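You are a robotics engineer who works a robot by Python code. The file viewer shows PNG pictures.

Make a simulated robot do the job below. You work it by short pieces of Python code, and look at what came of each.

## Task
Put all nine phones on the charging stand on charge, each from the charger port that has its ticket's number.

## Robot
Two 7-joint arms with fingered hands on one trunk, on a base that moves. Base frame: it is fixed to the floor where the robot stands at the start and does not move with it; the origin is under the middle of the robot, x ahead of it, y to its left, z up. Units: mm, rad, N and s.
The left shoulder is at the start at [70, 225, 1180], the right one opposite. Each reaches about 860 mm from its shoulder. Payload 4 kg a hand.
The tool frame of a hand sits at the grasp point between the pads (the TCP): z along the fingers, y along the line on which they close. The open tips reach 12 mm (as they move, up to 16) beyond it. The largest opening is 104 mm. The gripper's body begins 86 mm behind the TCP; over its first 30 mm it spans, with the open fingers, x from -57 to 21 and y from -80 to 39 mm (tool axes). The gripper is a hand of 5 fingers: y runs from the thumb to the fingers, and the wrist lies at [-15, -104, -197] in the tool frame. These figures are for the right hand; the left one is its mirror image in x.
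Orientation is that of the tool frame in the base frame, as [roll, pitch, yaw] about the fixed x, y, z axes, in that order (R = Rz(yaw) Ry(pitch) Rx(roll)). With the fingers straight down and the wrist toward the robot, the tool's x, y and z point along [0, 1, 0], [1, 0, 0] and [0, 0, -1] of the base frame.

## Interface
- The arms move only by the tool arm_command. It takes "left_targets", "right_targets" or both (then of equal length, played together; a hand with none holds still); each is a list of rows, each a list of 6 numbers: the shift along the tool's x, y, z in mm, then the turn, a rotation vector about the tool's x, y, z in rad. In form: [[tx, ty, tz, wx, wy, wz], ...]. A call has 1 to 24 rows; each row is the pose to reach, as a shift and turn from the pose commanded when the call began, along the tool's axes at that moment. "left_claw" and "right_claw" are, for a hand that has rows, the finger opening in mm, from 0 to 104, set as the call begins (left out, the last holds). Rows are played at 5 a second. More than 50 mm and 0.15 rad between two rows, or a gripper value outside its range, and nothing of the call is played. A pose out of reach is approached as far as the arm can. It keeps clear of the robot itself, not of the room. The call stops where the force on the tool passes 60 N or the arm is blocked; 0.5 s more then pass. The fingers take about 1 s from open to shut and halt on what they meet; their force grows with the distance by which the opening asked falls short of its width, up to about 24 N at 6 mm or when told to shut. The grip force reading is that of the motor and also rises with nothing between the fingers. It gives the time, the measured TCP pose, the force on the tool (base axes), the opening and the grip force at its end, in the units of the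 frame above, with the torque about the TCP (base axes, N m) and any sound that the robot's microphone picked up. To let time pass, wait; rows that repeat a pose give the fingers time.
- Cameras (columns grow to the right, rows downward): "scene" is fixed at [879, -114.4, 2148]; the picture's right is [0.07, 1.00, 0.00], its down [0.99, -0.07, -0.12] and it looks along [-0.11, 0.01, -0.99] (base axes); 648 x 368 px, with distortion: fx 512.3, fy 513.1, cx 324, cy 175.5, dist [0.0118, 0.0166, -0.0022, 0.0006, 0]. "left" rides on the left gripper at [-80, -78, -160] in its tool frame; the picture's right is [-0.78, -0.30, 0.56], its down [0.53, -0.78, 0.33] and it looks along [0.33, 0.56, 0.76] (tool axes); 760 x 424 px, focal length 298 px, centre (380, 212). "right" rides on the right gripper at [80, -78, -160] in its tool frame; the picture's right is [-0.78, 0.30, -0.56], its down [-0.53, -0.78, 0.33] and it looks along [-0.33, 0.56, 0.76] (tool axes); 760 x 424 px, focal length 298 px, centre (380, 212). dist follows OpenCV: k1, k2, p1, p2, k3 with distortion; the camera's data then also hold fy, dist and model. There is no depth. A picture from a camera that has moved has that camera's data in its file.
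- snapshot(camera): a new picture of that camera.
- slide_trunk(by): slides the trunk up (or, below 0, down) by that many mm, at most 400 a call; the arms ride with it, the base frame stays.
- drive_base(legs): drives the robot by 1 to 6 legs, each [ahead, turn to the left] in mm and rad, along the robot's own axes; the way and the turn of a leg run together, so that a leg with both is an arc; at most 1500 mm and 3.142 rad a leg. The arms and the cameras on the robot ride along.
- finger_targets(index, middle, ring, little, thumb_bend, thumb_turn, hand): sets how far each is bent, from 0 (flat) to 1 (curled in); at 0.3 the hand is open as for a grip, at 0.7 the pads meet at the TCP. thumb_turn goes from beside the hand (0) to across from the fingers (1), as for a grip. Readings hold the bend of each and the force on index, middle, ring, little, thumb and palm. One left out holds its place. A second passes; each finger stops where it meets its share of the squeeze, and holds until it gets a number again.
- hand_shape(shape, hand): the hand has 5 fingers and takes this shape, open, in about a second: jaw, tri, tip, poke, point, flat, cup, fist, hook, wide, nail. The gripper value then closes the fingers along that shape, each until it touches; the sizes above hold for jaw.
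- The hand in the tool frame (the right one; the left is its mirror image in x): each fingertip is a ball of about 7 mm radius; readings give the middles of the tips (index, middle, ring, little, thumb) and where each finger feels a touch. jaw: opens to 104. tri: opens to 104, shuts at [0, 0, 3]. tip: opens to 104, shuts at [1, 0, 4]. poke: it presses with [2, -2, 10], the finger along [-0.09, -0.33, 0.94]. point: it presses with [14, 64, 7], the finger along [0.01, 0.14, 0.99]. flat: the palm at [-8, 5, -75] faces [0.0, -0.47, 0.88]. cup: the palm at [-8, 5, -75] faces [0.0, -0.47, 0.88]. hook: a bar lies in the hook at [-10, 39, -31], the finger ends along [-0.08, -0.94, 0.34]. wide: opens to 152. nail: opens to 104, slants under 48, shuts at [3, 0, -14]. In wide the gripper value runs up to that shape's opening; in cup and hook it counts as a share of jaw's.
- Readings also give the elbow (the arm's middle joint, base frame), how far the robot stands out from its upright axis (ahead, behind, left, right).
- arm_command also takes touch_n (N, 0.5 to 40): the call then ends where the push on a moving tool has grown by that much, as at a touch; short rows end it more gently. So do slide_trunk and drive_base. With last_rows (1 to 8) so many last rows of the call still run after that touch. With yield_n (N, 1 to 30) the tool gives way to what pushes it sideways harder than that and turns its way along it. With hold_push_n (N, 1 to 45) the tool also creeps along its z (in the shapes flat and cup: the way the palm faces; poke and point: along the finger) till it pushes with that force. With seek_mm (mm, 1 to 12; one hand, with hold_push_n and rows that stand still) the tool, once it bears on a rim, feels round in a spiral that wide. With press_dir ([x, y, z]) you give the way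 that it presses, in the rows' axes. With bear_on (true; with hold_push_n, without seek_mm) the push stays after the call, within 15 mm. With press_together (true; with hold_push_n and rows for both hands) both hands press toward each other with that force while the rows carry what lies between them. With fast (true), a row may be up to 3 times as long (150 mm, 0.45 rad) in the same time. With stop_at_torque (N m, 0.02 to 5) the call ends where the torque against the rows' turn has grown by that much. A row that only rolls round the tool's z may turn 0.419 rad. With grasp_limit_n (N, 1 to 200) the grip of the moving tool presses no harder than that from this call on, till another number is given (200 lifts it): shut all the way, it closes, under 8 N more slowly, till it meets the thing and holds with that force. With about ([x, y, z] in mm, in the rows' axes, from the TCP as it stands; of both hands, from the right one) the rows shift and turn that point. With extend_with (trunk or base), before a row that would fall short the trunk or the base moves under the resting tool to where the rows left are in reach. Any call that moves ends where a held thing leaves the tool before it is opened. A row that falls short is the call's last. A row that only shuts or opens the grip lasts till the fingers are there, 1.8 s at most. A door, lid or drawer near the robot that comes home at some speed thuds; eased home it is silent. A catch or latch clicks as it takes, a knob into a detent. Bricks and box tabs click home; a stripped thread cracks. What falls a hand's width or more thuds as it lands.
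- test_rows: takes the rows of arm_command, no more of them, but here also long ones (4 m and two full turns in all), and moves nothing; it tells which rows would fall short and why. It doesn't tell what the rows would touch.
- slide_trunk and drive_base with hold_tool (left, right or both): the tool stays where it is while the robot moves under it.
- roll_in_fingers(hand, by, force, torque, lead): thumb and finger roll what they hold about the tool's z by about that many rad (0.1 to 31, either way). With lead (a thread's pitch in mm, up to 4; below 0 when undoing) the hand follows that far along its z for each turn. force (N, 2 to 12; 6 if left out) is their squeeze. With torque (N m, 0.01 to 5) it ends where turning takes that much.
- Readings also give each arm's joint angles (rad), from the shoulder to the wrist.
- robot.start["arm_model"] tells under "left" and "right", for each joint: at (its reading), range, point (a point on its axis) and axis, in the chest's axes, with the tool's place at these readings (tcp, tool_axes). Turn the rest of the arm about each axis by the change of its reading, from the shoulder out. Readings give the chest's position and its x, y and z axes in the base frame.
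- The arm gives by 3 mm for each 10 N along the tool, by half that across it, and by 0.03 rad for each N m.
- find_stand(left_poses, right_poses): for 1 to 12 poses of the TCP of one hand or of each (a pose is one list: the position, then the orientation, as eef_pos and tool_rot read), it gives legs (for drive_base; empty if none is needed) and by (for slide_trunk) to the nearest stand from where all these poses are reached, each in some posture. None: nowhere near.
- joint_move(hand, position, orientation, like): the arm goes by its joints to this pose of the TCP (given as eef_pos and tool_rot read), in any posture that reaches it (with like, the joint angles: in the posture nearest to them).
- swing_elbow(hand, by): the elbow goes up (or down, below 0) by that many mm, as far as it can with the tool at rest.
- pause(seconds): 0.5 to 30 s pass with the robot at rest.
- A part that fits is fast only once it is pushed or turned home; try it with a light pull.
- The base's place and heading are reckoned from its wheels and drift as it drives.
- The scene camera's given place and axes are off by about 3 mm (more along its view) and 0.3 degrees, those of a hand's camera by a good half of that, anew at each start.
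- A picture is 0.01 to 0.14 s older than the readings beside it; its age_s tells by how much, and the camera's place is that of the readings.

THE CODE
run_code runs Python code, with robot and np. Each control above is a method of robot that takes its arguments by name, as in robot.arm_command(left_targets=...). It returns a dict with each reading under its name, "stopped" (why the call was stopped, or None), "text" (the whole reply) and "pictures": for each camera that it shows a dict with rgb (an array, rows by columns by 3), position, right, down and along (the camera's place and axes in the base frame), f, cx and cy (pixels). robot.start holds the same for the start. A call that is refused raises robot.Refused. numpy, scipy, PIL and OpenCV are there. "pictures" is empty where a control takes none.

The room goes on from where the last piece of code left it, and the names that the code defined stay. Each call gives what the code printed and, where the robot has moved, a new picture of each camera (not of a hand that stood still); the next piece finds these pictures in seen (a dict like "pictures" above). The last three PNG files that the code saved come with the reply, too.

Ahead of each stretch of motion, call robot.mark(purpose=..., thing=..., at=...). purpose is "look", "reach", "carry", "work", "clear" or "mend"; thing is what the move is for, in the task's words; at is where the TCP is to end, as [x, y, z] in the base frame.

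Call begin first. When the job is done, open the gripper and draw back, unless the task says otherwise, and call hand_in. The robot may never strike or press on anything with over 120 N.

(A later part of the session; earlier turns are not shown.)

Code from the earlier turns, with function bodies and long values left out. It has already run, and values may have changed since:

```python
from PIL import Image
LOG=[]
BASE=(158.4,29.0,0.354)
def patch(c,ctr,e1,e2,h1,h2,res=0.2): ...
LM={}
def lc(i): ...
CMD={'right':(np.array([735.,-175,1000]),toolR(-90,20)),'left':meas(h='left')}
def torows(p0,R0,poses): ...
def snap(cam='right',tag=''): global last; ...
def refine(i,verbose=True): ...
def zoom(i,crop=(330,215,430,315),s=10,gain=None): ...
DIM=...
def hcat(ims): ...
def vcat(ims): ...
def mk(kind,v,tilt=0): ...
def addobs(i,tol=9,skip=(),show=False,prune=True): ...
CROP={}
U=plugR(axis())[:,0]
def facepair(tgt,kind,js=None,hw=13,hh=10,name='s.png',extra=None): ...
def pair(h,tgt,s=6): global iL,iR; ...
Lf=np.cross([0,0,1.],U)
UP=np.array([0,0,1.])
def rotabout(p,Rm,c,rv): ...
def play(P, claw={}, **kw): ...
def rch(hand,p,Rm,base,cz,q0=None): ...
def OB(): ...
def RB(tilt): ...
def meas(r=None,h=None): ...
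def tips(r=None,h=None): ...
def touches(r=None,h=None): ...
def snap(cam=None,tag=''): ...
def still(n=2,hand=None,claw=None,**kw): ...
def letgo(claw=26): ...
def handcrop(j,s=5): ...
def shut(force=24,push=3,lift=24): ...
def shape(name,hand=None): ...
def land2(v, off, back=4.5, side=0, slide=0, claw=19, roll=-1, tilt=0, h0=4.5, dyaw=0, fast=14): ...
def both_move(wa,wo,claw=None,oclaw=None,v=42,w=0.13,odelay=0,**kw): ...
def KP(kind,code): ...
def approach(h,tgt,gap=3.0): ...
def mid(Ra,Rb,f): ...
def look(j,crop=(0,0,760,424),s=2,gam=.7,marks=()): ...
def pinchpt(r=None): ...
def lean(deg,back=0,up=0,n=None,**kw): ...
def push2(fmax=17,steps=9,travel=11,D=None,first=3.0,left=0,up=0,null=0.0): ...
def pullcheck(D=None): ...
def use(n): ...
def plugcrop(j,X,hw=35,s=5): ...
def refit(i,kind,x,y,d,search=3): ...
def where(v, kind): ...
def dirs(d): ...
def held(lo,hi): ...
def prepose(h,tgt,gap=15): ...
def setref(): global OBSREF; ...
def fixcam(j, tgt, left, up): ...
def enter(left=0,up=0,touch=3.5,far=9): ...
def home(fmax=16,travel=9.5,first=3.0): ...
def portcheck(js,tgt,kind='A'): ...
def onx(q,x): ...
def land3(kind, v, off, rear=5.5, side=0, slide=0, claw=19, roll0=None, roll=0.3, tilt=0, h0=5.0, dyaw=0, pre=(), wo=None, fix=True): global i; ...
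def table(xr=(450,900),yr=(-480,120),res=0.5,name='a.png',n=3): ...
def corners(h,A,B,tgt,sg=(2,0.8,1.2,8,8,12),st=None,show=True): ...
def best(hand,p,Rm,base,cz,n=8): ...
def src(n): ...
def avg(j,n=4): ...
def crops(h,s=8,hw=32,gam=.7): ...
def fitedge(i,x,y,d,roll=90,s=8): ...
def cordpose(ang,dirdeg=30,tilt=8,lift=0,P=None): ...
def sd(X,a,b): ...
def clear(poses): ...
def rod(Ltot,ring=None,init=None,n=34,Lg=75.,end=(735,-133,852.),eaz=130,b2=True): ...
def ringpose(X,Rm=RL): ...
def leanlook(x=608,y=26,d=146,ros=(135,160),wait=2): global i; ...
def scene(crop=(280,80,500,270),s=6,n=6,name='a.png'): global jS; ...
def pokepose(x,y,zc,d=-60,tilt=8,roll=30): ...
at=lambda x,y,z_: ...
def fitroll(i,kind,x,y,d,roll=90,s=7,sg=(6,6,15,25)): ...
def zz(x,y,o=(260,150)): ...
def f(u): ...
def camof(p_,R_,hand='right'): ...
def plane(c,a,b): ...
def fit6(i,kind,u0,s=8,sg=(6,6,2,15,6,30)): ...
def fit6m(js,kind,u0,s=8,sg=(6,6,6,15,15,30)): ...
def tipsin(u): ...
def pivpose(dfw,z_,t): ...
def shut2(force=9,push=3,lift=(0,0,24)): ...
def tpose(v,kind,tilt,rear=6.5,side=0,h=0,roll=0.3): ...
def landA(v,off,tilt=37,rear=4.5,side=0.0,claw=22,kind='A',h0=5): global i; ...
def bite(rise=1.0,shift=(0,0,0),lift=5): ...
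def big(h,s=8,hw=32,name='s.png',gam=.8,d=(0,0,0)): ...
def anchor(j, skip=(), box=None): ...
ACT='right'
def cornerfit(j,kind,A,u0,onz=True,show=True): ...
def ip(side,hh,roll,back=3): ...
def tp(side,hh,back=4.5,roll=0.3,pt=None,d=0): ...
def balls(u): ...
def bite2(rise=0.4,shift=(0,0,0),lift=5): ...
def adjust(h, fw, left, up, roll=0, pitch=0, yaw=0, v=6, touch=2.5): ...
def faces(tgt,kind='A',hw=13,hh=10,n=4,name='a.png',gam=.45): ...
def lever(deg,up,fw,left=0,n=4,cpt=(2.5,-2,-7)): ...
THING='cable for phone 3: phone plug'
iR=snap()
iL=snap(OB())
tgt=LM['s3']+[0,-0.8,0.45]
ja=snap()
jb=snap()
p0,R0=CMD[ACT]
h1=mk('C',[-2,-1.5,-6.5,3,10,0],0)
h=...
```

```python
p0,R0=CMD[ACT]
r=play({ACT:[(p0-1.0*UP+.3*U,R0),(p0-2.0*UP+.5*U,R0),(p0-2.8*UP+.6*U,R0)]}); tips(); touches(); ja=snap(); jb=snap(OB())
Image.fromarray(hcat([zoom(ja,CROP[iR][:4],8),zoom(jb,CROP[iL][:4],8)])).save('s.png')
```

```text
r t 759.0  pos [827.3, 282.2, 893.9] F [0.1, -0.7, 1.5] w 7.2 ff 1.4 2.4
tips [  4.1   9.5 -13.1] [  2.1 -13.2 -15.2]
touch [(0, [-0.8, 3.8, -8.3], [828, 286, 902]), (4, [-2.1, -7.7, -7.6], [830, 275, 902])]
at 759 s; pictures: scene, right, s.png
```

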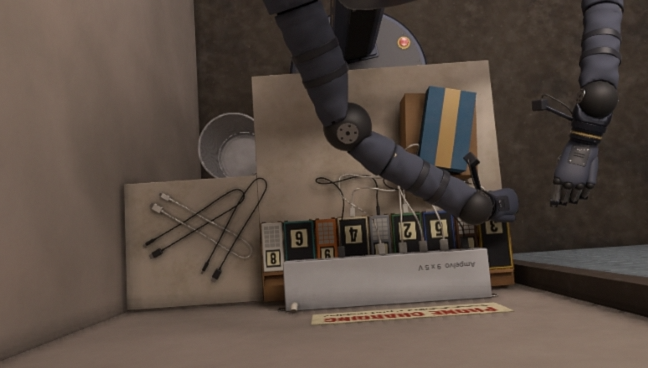

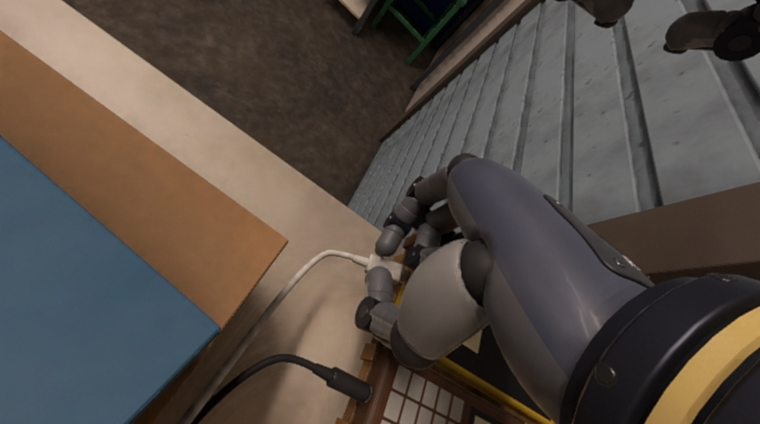

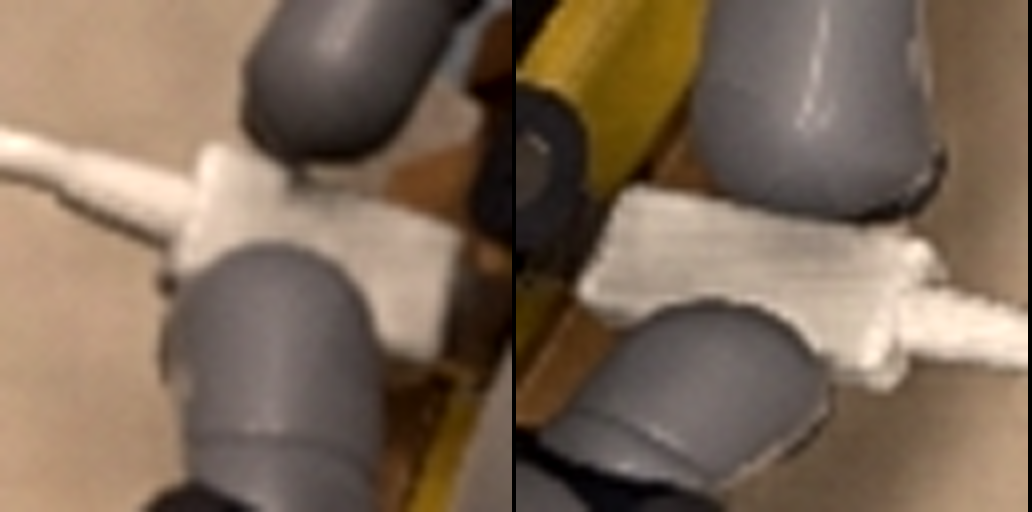

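```python
r=still(2,claw=0,grasp_limit_n=7); tips(); touches()
r=still(2,claw=0,grasp_limit_n=24); tips(); touches(); ja=snap()
robot.mark(purpose='work',thing=THING,at=[833,285,899])
p0,R0=CMD[ACT]
r=play({ACT:[(p0+a*U+b*UP+c*Lf,R0) for a,b,c in((.8,1.2,.3),(1.4,2.6,.7),(1.8,4.0,1.1),(2.1,5.2,1.4))]}); tips(); touches(); pair(h,tgt); big(h,d=(2,0,0),hw=32)
```

```text
r t 759.8  pos [827.2, 282.4, 893.9] F [0.3, 0.9, -0.1] w 6.9 ff 6.2 6.8
tips [  2.6   8.7 -14. ] [  2.1 -13.2 -15.2]
touch [(0, [-1.2, 3.9, -8.2], [828, 287, 902]), (4, [-0.7, -7.9, -8.0], [828, 275, 902])]
r t 760.6  pos [827.3, 282.4, 894.1] F [0.7, -1.3, 0.6] w 5.5 ff 20.4 21.0
tips [  4.5   8.5 -13. ] [  1.9 -12.7 -14. ]
touch [(0, [-0.6, 4.5, -8.0], [828, 287, 902]), (4, [-1.0, -8.2, -7.2], [829, 275, 902])]
r t 761.7  pos [828.1, 284.0, 898.1] F [-1.7, 0.3, -0.5] w 4.8 ff 19.7 21.1
tips [  4.5   8.5 -13. ] [  2.6 -12.4 -14.4]
touch [(0, [-1.0, 3.6, -8.3], [829, 288, 906]), (4, [-0.6, -7.4, -7.1], [829, 277, 906])]
tool [831.07 285.54 897.15] cmd [829.79 284.45 897.64]
tip vs socket (in,left,up) [ 4.8  2.8 -0.9] roll,pitch-up,yaw [-5.7 10.   5.5]
at 762 s; pictures: scene, right, s.png
```

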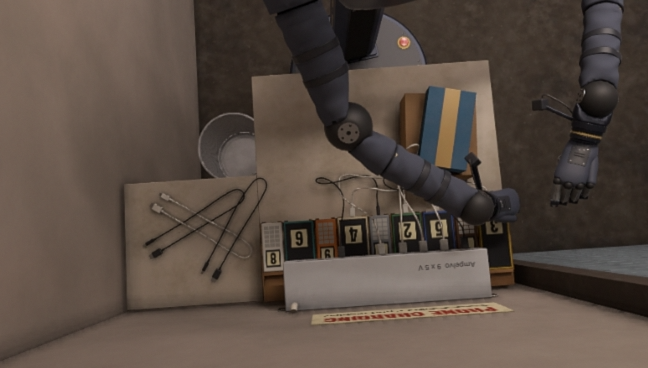

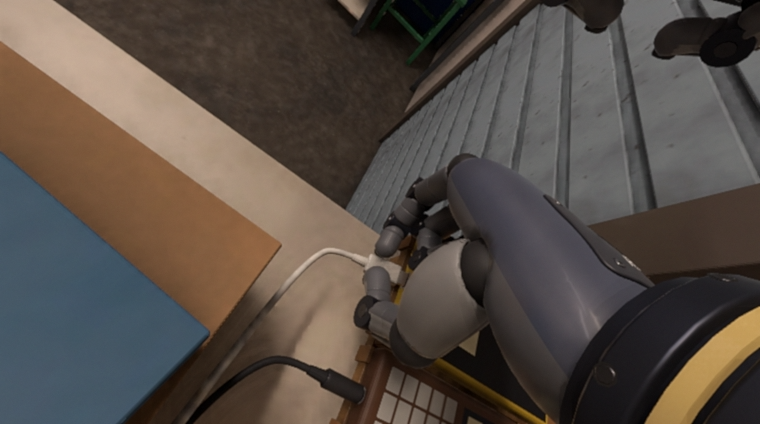

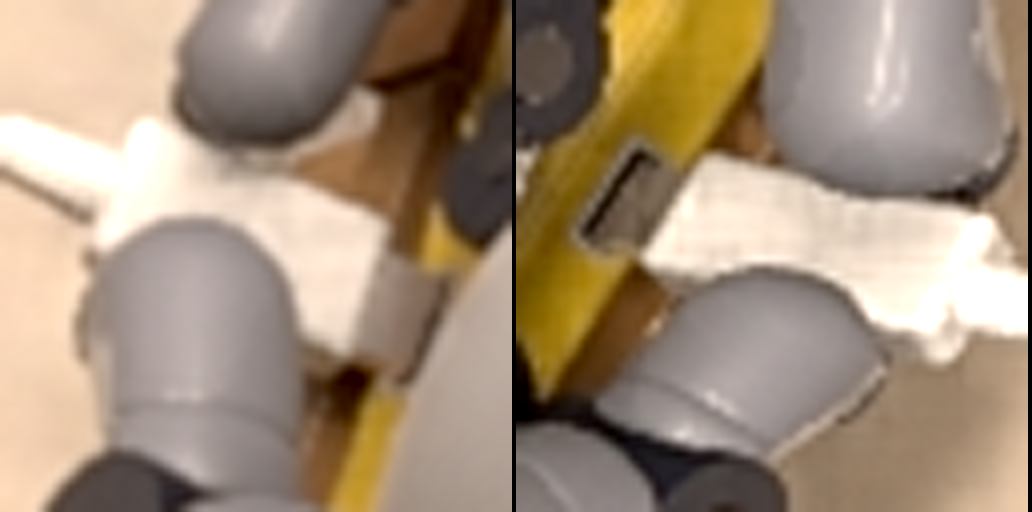

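```python
h=corners(h,{'FL':(390,225),'FR':(345,357),'RL':(143,118),'RR':(98,240,1.5)},{'FR':(715,152),'FL':(640,262),'RL':(915,335),'RLb':(945,362),'RR':(985,215)},tgt,sg=(4,.8,1.5,10,12,12)); facepair(tgt,'C',name='a.png'); print(LOG[iL].get('anch'))
```

```text
corners [-2.42 -1.99 -6.17 -0.89 16.42  2.62] tool shift [-0.94 -0.77 -0.5 ] tip [-18.47  -2.24 -10.9 ] res 0.9
tip vs socket (in,left,up) [3.2 0.6 0.5] roll,pitch-up,yaw [ 0.  16.3  2.3]
(3, array([-0. ,  0.2, -0.2]))
at 762 s; pictures: o.png, a.png
```

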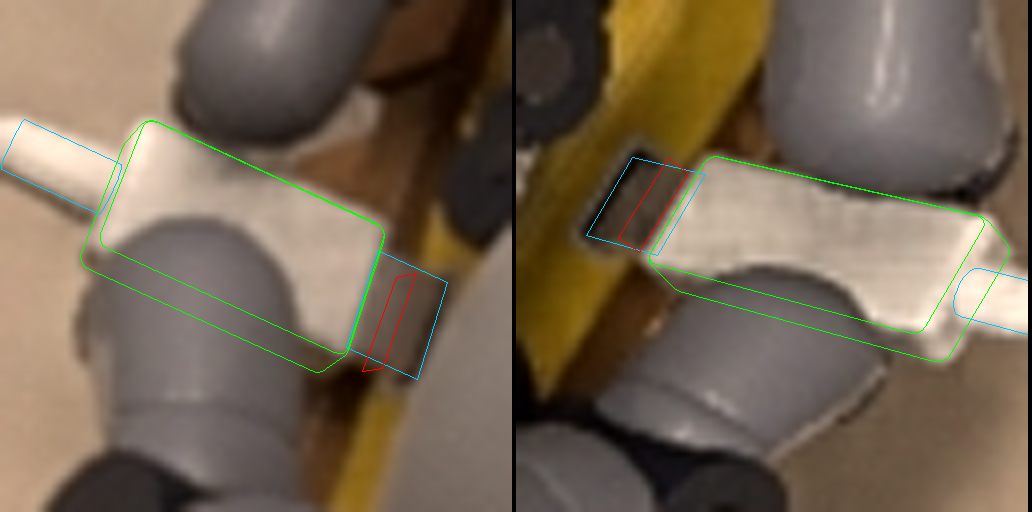

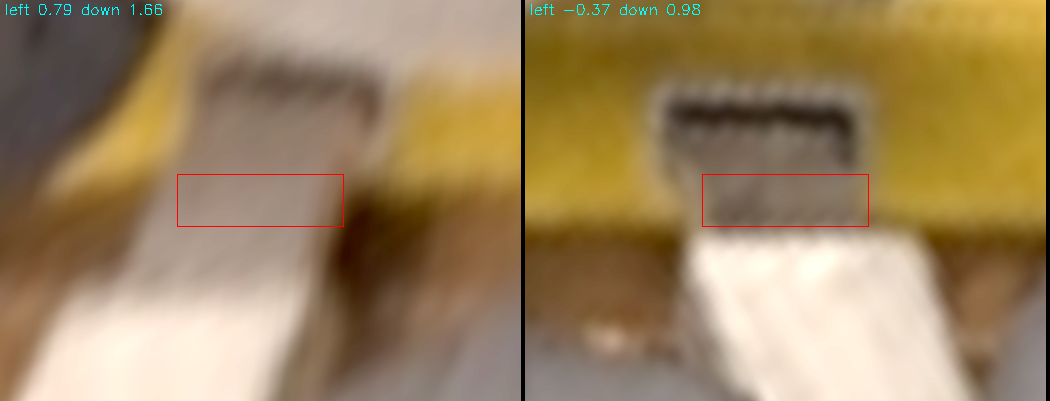

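```python
p0,R0=CMD[ACT]; c=p0+R0@h['tip']; P=[]
for f in (.2,.4,.6,.8,1):
    p_,R_=rotabout(p0,R0,c,np.radians(15*f)*Lf+np.radians(-2*f)*UP); P.append((p_-UP*min(1,2*f)*2.6+U*1.2*f,R_))
print(P[-1][0]); print(robot.test_rows(right_targets=torows(p0,R0,P+[(P[-1][0]+14*U,P[-1][1])]))['text'])
for cz in (1310,1280,1260): print(cz,rch('right',P[-1][0]+10*U,P[-1][1],BASE,cz,q0=np.array(last['right_joint angles'])))
```

```text
[828.83 285.15 900.21]
right hand would fall short: row 5, 6 (row 5: the arm is stretched; short by 1.0 mm and 0.07 rad; the last pose is in reach with the trunk moved by -100.0 mm; with extend_with the robot looks for a place from which the rows are in reach)
right fingertips at the last pose, as now bent (base frame): [[843.0, 294.0, 914.0], [866.0, 285.0, 955.0], [884.0, 284.0, 957.0], [898.0, 282.0, 960.0], [844.0, 272.0, 916.0]]
1310 e12 j4=0.1 m0.04(j2) ely14
1280 e6 j4=0.1 m0.03(j2) ely16
1260 e2 j4=0.1 m0.03(j2) ely17
at 762 s; pictures: scene
```

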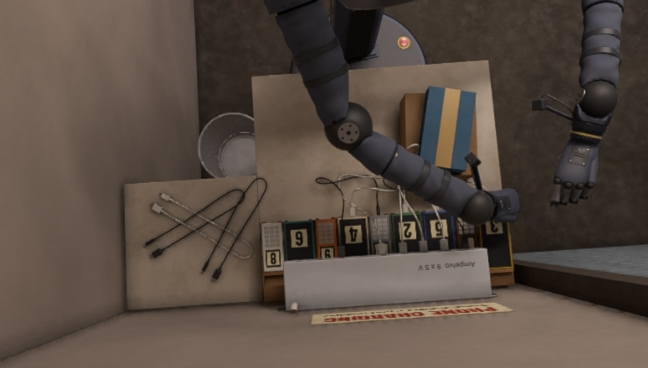

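```python
r=still(2,claw=0,grasp_limit_n=5); tips(); touches(); ja=snap(OB())
p0,R0=CMD[ACT]
r=play({ACT:[(p0+a*U+b*UP,R0) for a,b in((.4,.8),(.8,1.6),(1.2,2.2))]}); tips(); touches(); pair(h,tgt); facepair(tgt,'C',name='a.png'); big(h,d=(2,0,0),hw=32)
```

```text
r t 762.6  pos [828.4, 284.4, 898.2] F [-2.5, 0.0, -0.3] w 5.7 ff 8.2 8.6
tips [  4.8  10.1 -13.4] [  4.2 -12.5 -14.5]
touch [(0, [-1.2, 3.9, -7.9], [829, 289, 906]), (4, [0.0, -7.8, -6.3], [829, 277, 905])]
r t 763.5  pos [832.5, 283.3, 900.5] F [-1.4, -0.5, 0.2] w 5.9 ff 4.6 4.9
tips [  4.7   9.2 -13.5] [  3.3 -12.5 -14.9]
touch [(0, [0.1, 4.2, -7.7], [832, 288, 908]), (4, [-1.0, -7.9, -7.1], [834, 276, 908])]
tool [834.78 284.81 899.71] cmd [830.99 284.45 899.84]
tip vs socket (in,left,up) [7.9 0.7 3.5] roll,pitch-up,yaw [ 0.  16.2  2.2]
at 764 s; pictures: scene, right, a.png, s.png
```

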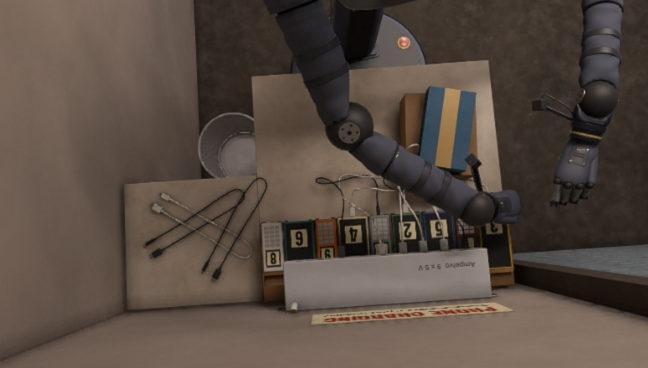

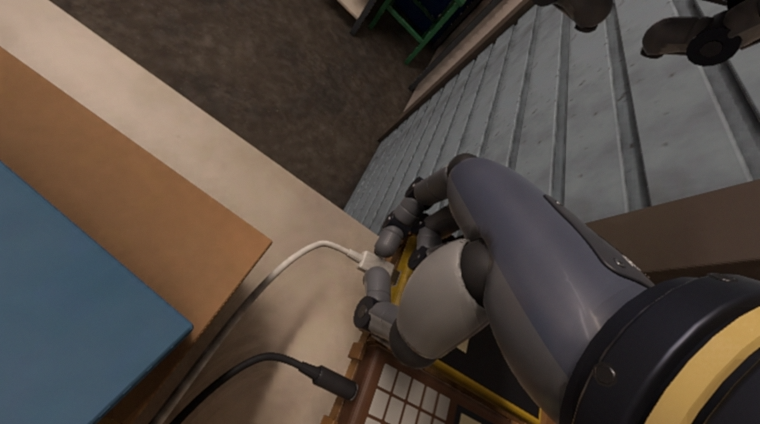

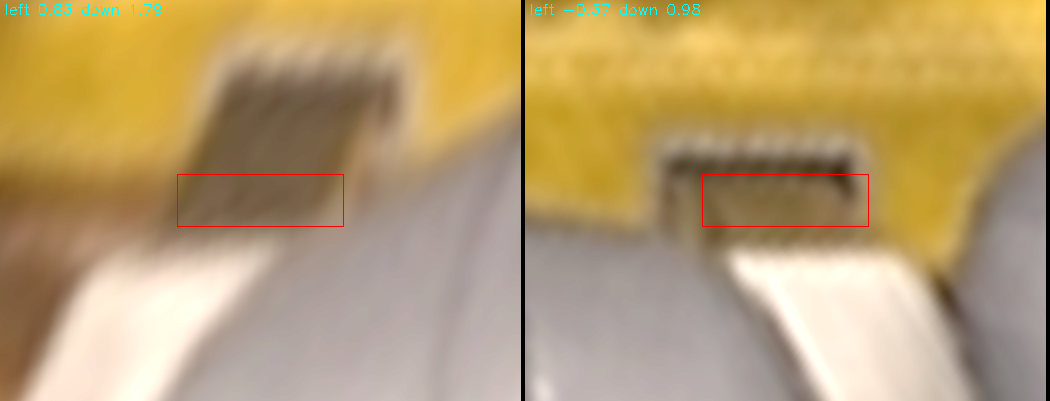

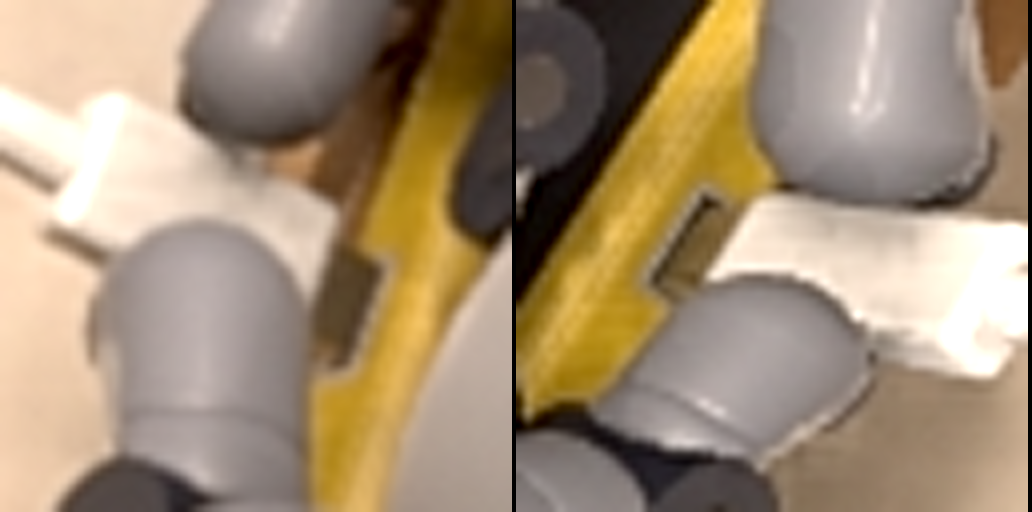

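```python
tgt=LM['s3']+np.array([0,-0.8,0.45])
h=corners(h,{'FL':(338,208),'RL':(115,92),'RR':(52,218),'RRb':(42,232)},{'FR':(768,197),'RL':(945,360),'RLb':(990,375),'RR':(1015,230)},tgt)
big(h)
print(U,Lf)
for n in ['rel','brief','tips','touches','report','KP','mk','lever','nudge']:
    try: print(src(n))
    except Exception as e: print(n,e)
```

```text
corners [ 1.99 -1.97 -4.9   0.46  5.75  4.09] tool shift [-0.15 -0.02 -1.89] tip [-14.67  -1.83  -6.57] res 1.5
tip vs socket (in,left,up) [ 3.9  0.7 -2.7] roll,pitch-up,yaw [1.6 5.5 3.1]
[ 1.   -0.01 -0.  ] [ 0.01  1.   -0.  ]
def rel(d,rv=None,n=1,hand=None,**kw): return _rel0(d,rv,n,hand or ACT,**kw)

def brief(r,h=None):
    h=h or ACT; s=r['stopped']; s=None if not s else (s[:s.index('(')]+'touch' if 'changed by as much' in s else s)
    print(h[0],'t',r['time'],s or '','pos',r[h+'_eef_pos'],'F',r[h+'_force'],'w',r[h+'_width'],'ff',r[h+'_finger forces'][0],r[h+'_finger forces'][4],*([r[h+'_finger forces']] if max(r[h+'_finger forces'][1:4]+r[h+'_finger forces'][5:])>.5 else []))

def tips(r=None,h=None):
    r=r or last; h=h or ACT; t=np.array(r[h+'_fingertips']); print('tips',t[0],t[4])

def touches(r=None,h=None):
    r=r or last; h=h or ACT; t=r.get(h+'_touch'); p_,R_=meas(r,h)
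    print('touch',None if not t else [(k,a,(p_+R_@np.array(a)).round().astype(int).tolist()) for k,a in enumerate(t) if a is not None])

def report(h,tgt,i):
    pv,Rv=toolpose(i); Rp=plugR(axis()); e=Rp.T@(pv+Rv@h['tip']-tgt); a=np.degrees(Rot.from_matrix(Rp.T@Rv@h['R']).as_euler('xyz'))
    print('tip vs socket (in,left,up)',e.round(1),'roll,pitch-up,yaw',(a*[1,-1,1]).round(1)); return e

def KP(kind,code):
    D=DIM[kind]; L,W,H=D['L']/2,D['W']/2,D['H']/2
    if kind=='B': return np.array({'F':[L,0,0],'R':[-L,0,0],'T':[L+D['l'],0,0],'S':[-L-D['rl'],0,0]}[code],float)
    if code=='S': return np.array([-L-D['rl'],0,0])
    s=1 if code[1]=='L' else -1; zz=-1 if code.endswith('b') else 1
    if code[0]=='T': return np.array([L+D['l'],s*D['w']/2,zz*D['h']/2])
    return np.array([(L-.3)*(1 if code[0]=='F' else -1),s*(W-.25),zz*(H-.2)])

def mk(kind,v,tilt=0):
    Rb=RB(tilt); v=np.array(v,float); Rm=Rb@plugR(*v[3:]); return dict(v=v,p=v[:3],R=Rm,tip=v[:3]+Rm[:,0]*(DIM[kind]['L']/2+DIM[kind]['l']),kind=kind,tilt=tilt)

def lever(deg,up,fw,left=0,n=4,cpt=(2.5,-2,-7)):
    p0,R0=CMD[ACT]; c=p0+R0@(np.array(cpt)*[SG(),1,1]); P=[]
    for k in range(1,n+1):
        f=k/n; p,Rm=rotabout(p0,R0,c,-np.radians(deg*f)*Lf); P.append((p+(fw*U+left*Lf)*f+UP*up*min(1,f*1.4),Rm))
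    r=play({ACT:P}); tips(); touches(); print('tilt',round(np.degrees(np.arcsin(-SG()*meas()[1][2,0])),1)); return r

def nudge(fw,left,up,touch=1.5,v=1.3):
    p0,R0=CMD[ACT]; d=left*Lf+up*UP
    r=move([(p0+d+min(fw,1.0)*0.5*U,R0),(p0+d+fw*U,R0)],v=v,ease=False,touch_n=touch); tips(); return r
at 764 s; pictures: o.png, s.png
```

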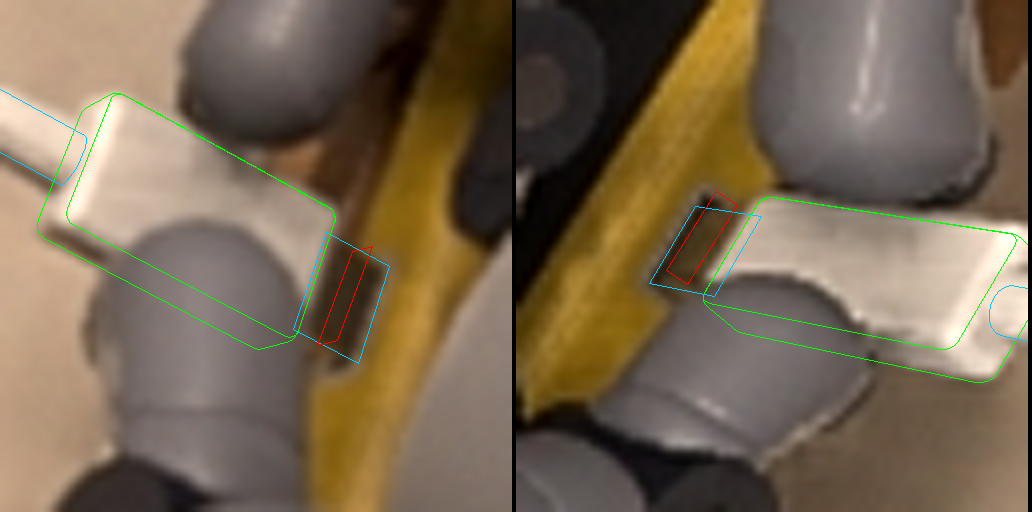

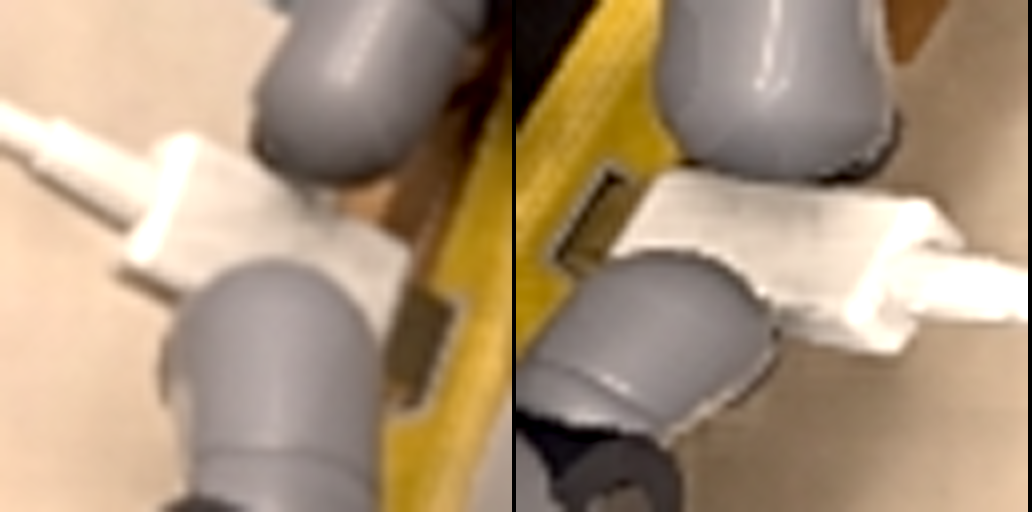

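```python
print(DIM['C'])
robot.mark(purpose='work',thing=THING,at=(meas()[0]+5*U).round(0).tolist())
r=still(2,claw=0,grasp_limit_n=24); tips()
got=push2(fmax=13,steps=5,travel=6,first=2.6,left=0.6,up=0.6)
```

```text
{'L': np.float64(21.276599471653274), 'W': np.float64(11.459129504071669), 'H': 6.4, 'l': 6.1, 'w': 8.3, 'h': 2.6, 'r': np.float64(2.078504585114361), 'rl': np.float64(8.288856270146933), 'rho': 1.1}
r t 765.1  pos [832.1, 283.8, 900.6] F [-2.7, 0.4, -0.1] w 3.5 ff 22.1 21.6
tips [  3.7   8.8 -13.8] [  1.6 -12.9 -13. ]
r t 765.7  pos [832.1, 284.4, 900.6] F [-6.2, -0.4, -1.0] w 2.8 ff 20.7 22.2
r t 766.2  pos [832.9, 285.8, 901.4] F [-8.5, -0.9, 1.0] w 2.8 ff 20.8 22.5
r t 766.6  pos [834.7, 285.4, 902.8] F [-10.7, -1.4, 0.6] w 2.0 ff 20.9 22.8
r t 767.1  pos [834.7, 285.2, 903.2] F [-10.4, -2.0, 1.9] w 1.6 ff 20.9 22.1
r t 767.8  pos [838.4, 284.1, 902.1] F [-8.0, -1.5, 1.4] w 1.1 ff 22.2 22.6
travel 6.3
tips [  4.9   8.9 -11.8] [  4.9 -13.2 -13.4]
touch [(0, [1.3, 3.8, -5.6], [837, 288, 908]), (4, [2.8, -7.6, -4.3], [836, 277, 907])]
at 768 s; pictures: scene, right, t.png
```

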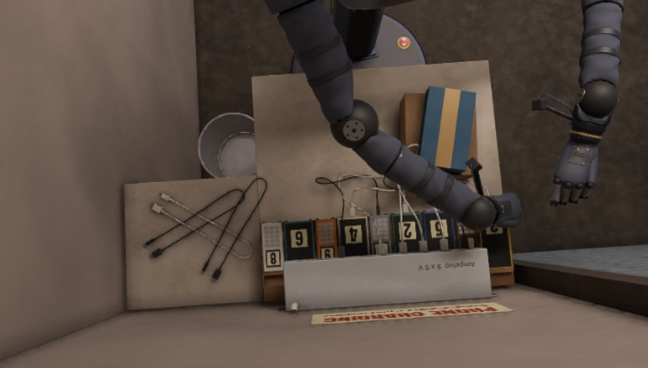

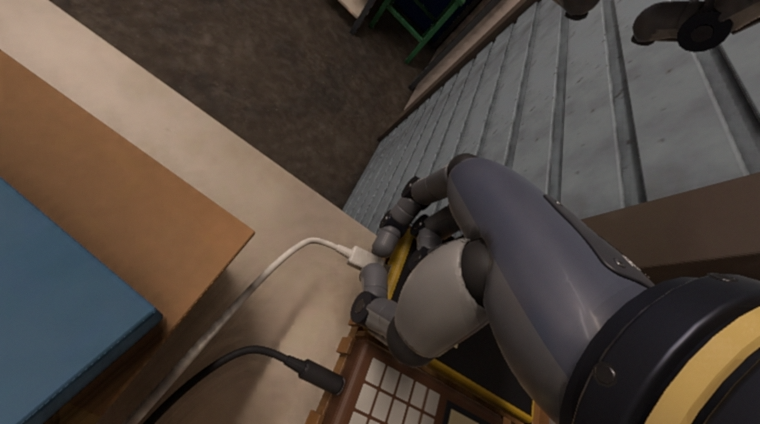

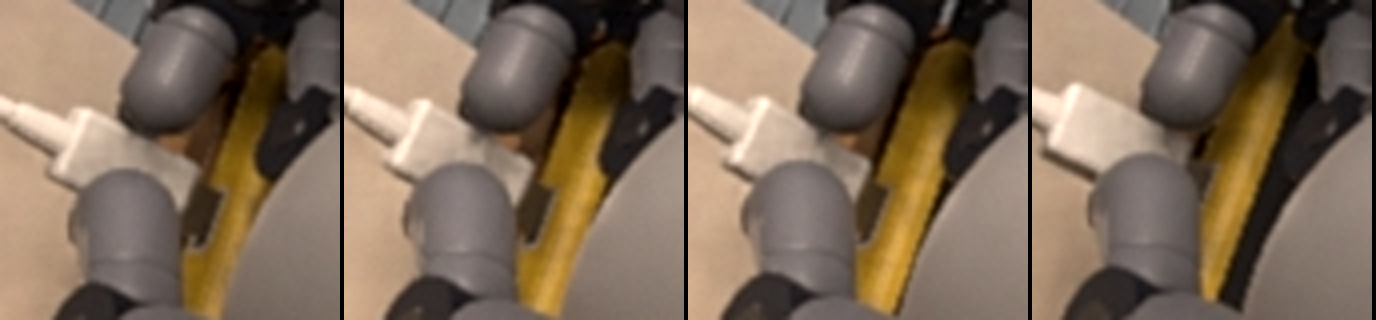

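```python
iR=snap(); iL=snap(OB()); addobs(iR); refine(iR,False); anchor(iL); big(h,s=8,hw=32,d=(-4,0,0)); print(meas()[0],CMD[ACT][0],last['right_force']); 
a=Image.open('s.png'); a.save('s1.png'); big(h,s=14,hw=18,d=(5,0,0),name='s2.png'); big(h,s=8,hw=32,d=(-4,0,0))
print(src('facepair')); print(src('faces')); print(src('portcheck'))
```

```text
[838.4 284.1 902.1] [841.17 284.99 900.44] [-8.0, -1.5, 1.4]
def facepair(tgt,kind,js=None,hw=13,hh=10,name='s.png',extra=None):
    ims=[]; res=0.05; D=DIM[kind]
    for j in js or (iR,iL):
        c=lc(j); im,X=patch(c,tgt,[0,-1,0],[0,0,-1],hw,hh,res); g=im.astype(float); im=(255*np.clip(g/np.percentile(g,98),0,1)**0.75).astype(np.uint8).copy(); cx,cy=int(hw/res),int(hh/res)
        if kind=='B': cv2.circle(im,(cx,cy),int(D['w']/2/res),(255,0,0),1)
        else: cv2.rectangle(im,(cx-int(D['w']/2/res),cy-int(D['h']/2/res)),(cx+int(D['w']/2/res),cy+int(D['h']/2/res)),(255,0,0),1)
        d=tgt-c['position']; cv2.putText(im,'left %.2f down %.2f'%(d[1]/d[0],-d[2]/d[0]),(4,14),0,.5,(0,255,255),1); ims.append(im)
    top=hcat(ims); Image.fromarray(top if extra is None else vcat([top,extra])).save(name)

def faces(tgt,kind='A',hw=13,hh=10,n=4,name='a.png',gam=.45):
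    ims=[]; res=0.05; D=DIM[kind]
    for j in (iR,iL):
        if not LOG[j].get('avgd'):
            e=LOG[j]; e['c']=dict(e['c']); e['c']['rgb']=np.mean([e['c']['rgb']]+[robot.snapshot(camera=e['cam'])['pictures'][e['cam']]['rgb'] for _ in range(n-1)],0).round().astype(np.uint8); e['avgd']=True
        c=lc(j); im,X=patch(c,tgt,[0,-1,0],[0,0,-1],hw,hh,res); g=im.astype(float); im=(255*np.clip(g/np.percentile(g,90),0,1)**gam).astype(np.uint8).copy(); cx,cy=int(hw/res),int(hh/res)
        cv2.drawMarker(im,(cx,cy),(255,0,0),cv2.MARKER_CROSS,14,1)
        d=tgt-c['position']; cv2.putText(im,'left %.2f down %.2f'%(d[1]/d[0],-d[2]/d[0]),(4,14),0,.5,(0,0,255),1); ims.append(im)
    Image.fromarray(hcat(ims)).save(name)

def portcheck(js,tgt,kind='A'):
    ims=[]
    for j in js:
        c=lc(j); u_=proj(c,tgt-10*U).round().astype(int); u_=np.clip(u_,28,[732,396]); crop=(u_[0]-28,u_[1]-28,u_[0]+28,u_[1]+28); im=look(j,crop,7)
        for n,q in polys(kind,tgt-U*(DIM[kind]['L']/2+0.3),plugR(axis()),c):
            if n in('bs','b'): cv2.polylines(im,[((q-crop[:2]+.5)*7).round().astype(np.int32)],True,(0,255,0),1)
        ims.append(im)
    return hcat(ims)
at 768 s; pictures: s1.png, s2.png, s.png
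```

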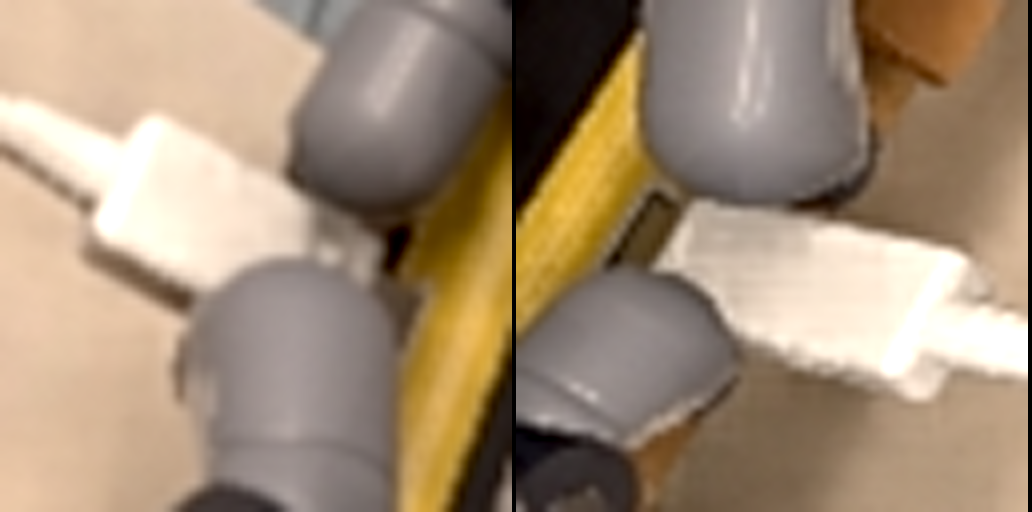

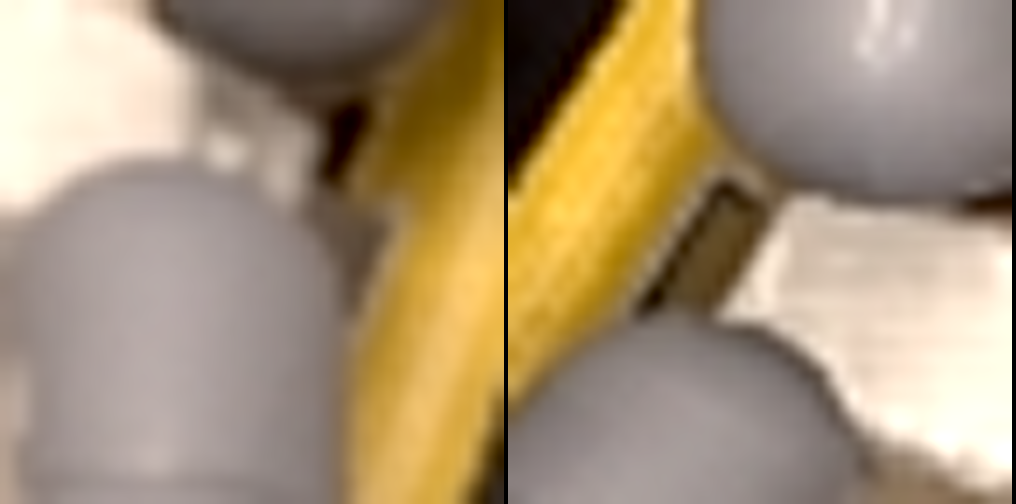

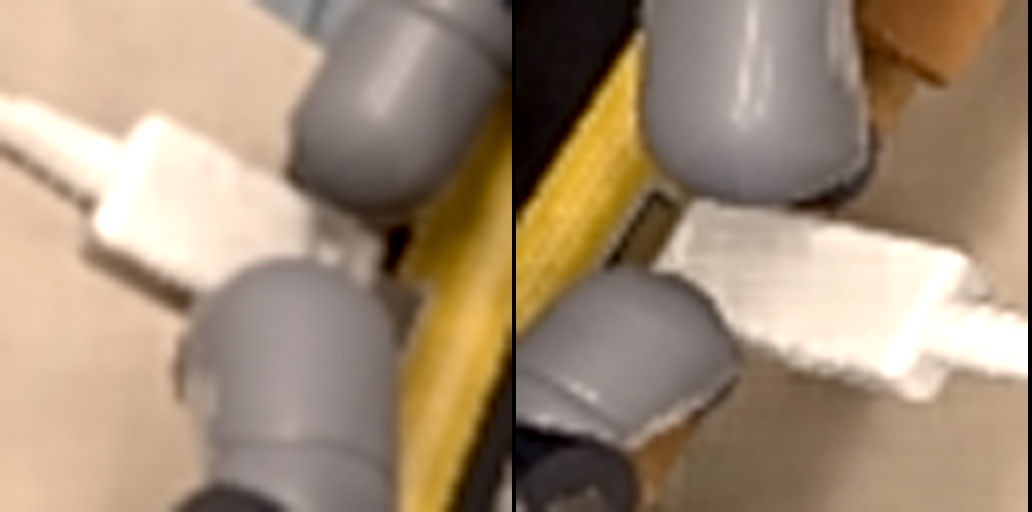

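```python
h2=dict(h); h2['v']=h['v'].copy(); h2['v'][0]+=5; h2=mk('C',h2['v'],h['tilt'])
h2=corners(h2,{'FL':(385,240),'RL':(157,115),'RR':(93,232),'RRb':(85,248)},{'FR':(700,203),'RL':(915,378),'RLb':(935,398),'RR':(968,258)},tgt,sg=(3,1.5,2,8,8,12))
# flat patch at the level of the shell's top, to read the gap
ims=[]
for j in (iR,iL):
    im,X=patch(lc(j),tgt+np.array([-8,0,1.3]),[0,-1,0],[-1,0,0],14,18,0.05); ims.append((255*np.clip(im/np.percentile(im,97),0,1)**.7).astype(np.uint8))
Image.fromarray(hcat(ims)).save('a.png'); print(tgt)
```

```text
corners [ 7.51 -1.05 -2.95 -1.83 11.88 -0.48] tool shift [-0.58  1.16 -1.45] tip [-8.86 -1.57 -6.39] res 1.6
tip vs socket (in,left,up) [ 4.1  1.1 -2. ] roll,pitch-up,yaw [-3.1 11.6  1.3]
[845.48 283.08 907.1 ]
at 768 s; pictures: o.png, a.png
```

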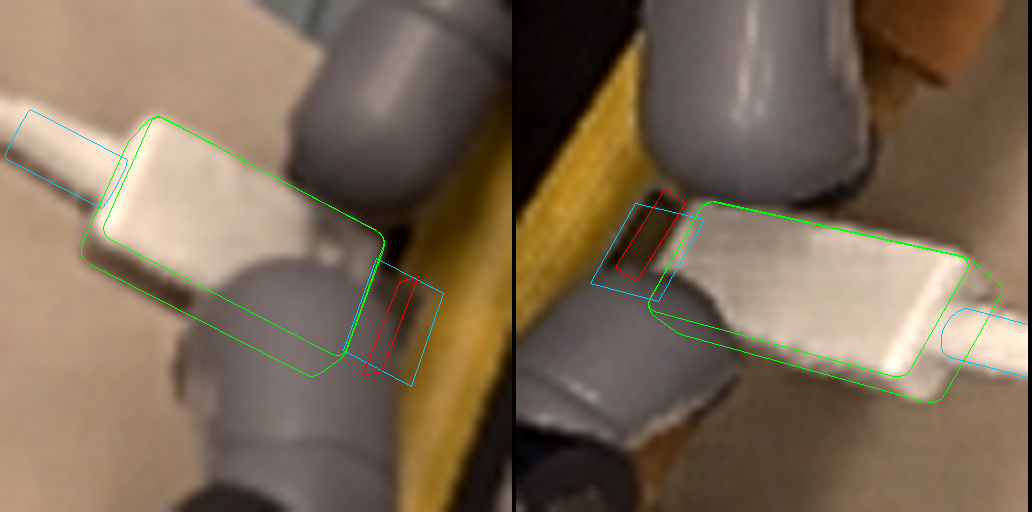

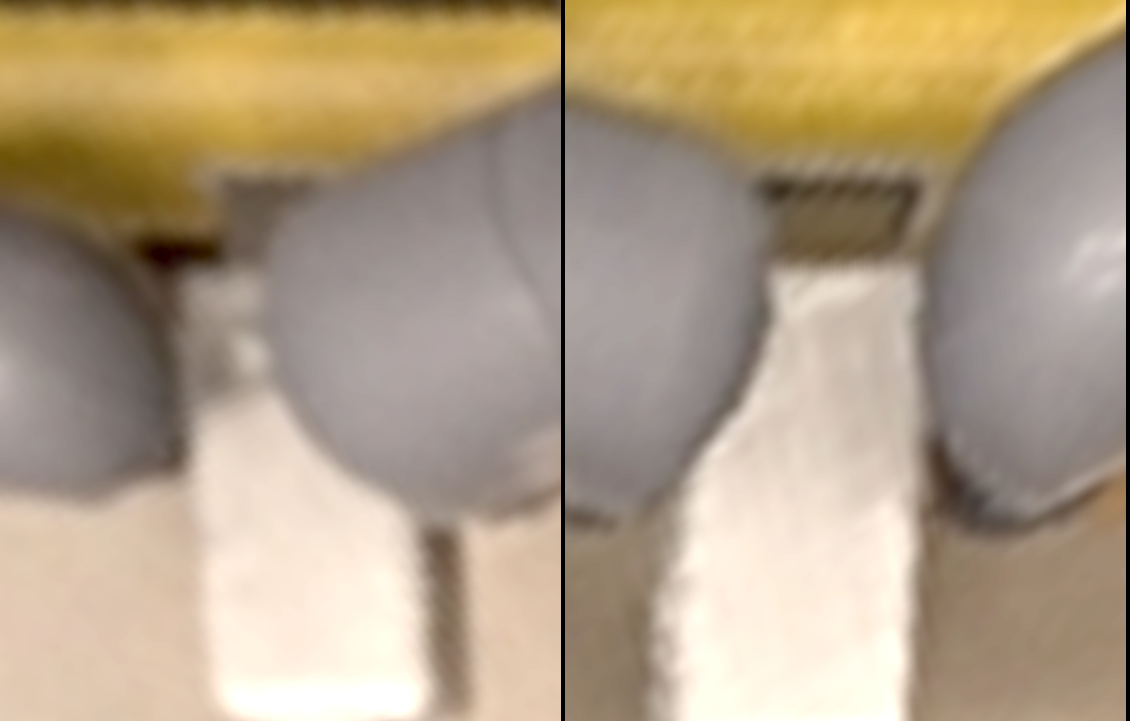

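```python
rows=[]
for a_,b_ in ((h['i'],h['i']+1),(iR,iL)):
    ims=[]
    for j in (a_,b_):
        c=lc(j); print(j,LOG[j]['cam'],(c['position']-tgt).round(0))
        im,X=patch(c,tgt+np.array([-6,0,1.3]),[0,-1,0],[-1,0,0],13,10,0.05); ims.append((255*np.clip(im/np.percentile(im,97),0,1)**.6).astype(np.uint8))
    rows.append(hcat(ims))
Image.fromarray(vcat(rows)).save('a.png'); faces(tgt,'C',name='f.png')
```

```text
1101 right [-86. -72. 152.]
1102 left [-185.   69.  181.]
1109 right [-80. -72. 154.]
1110 left [-185.   69.  182.]
at 768 s; pictures: a.png, f.png
```

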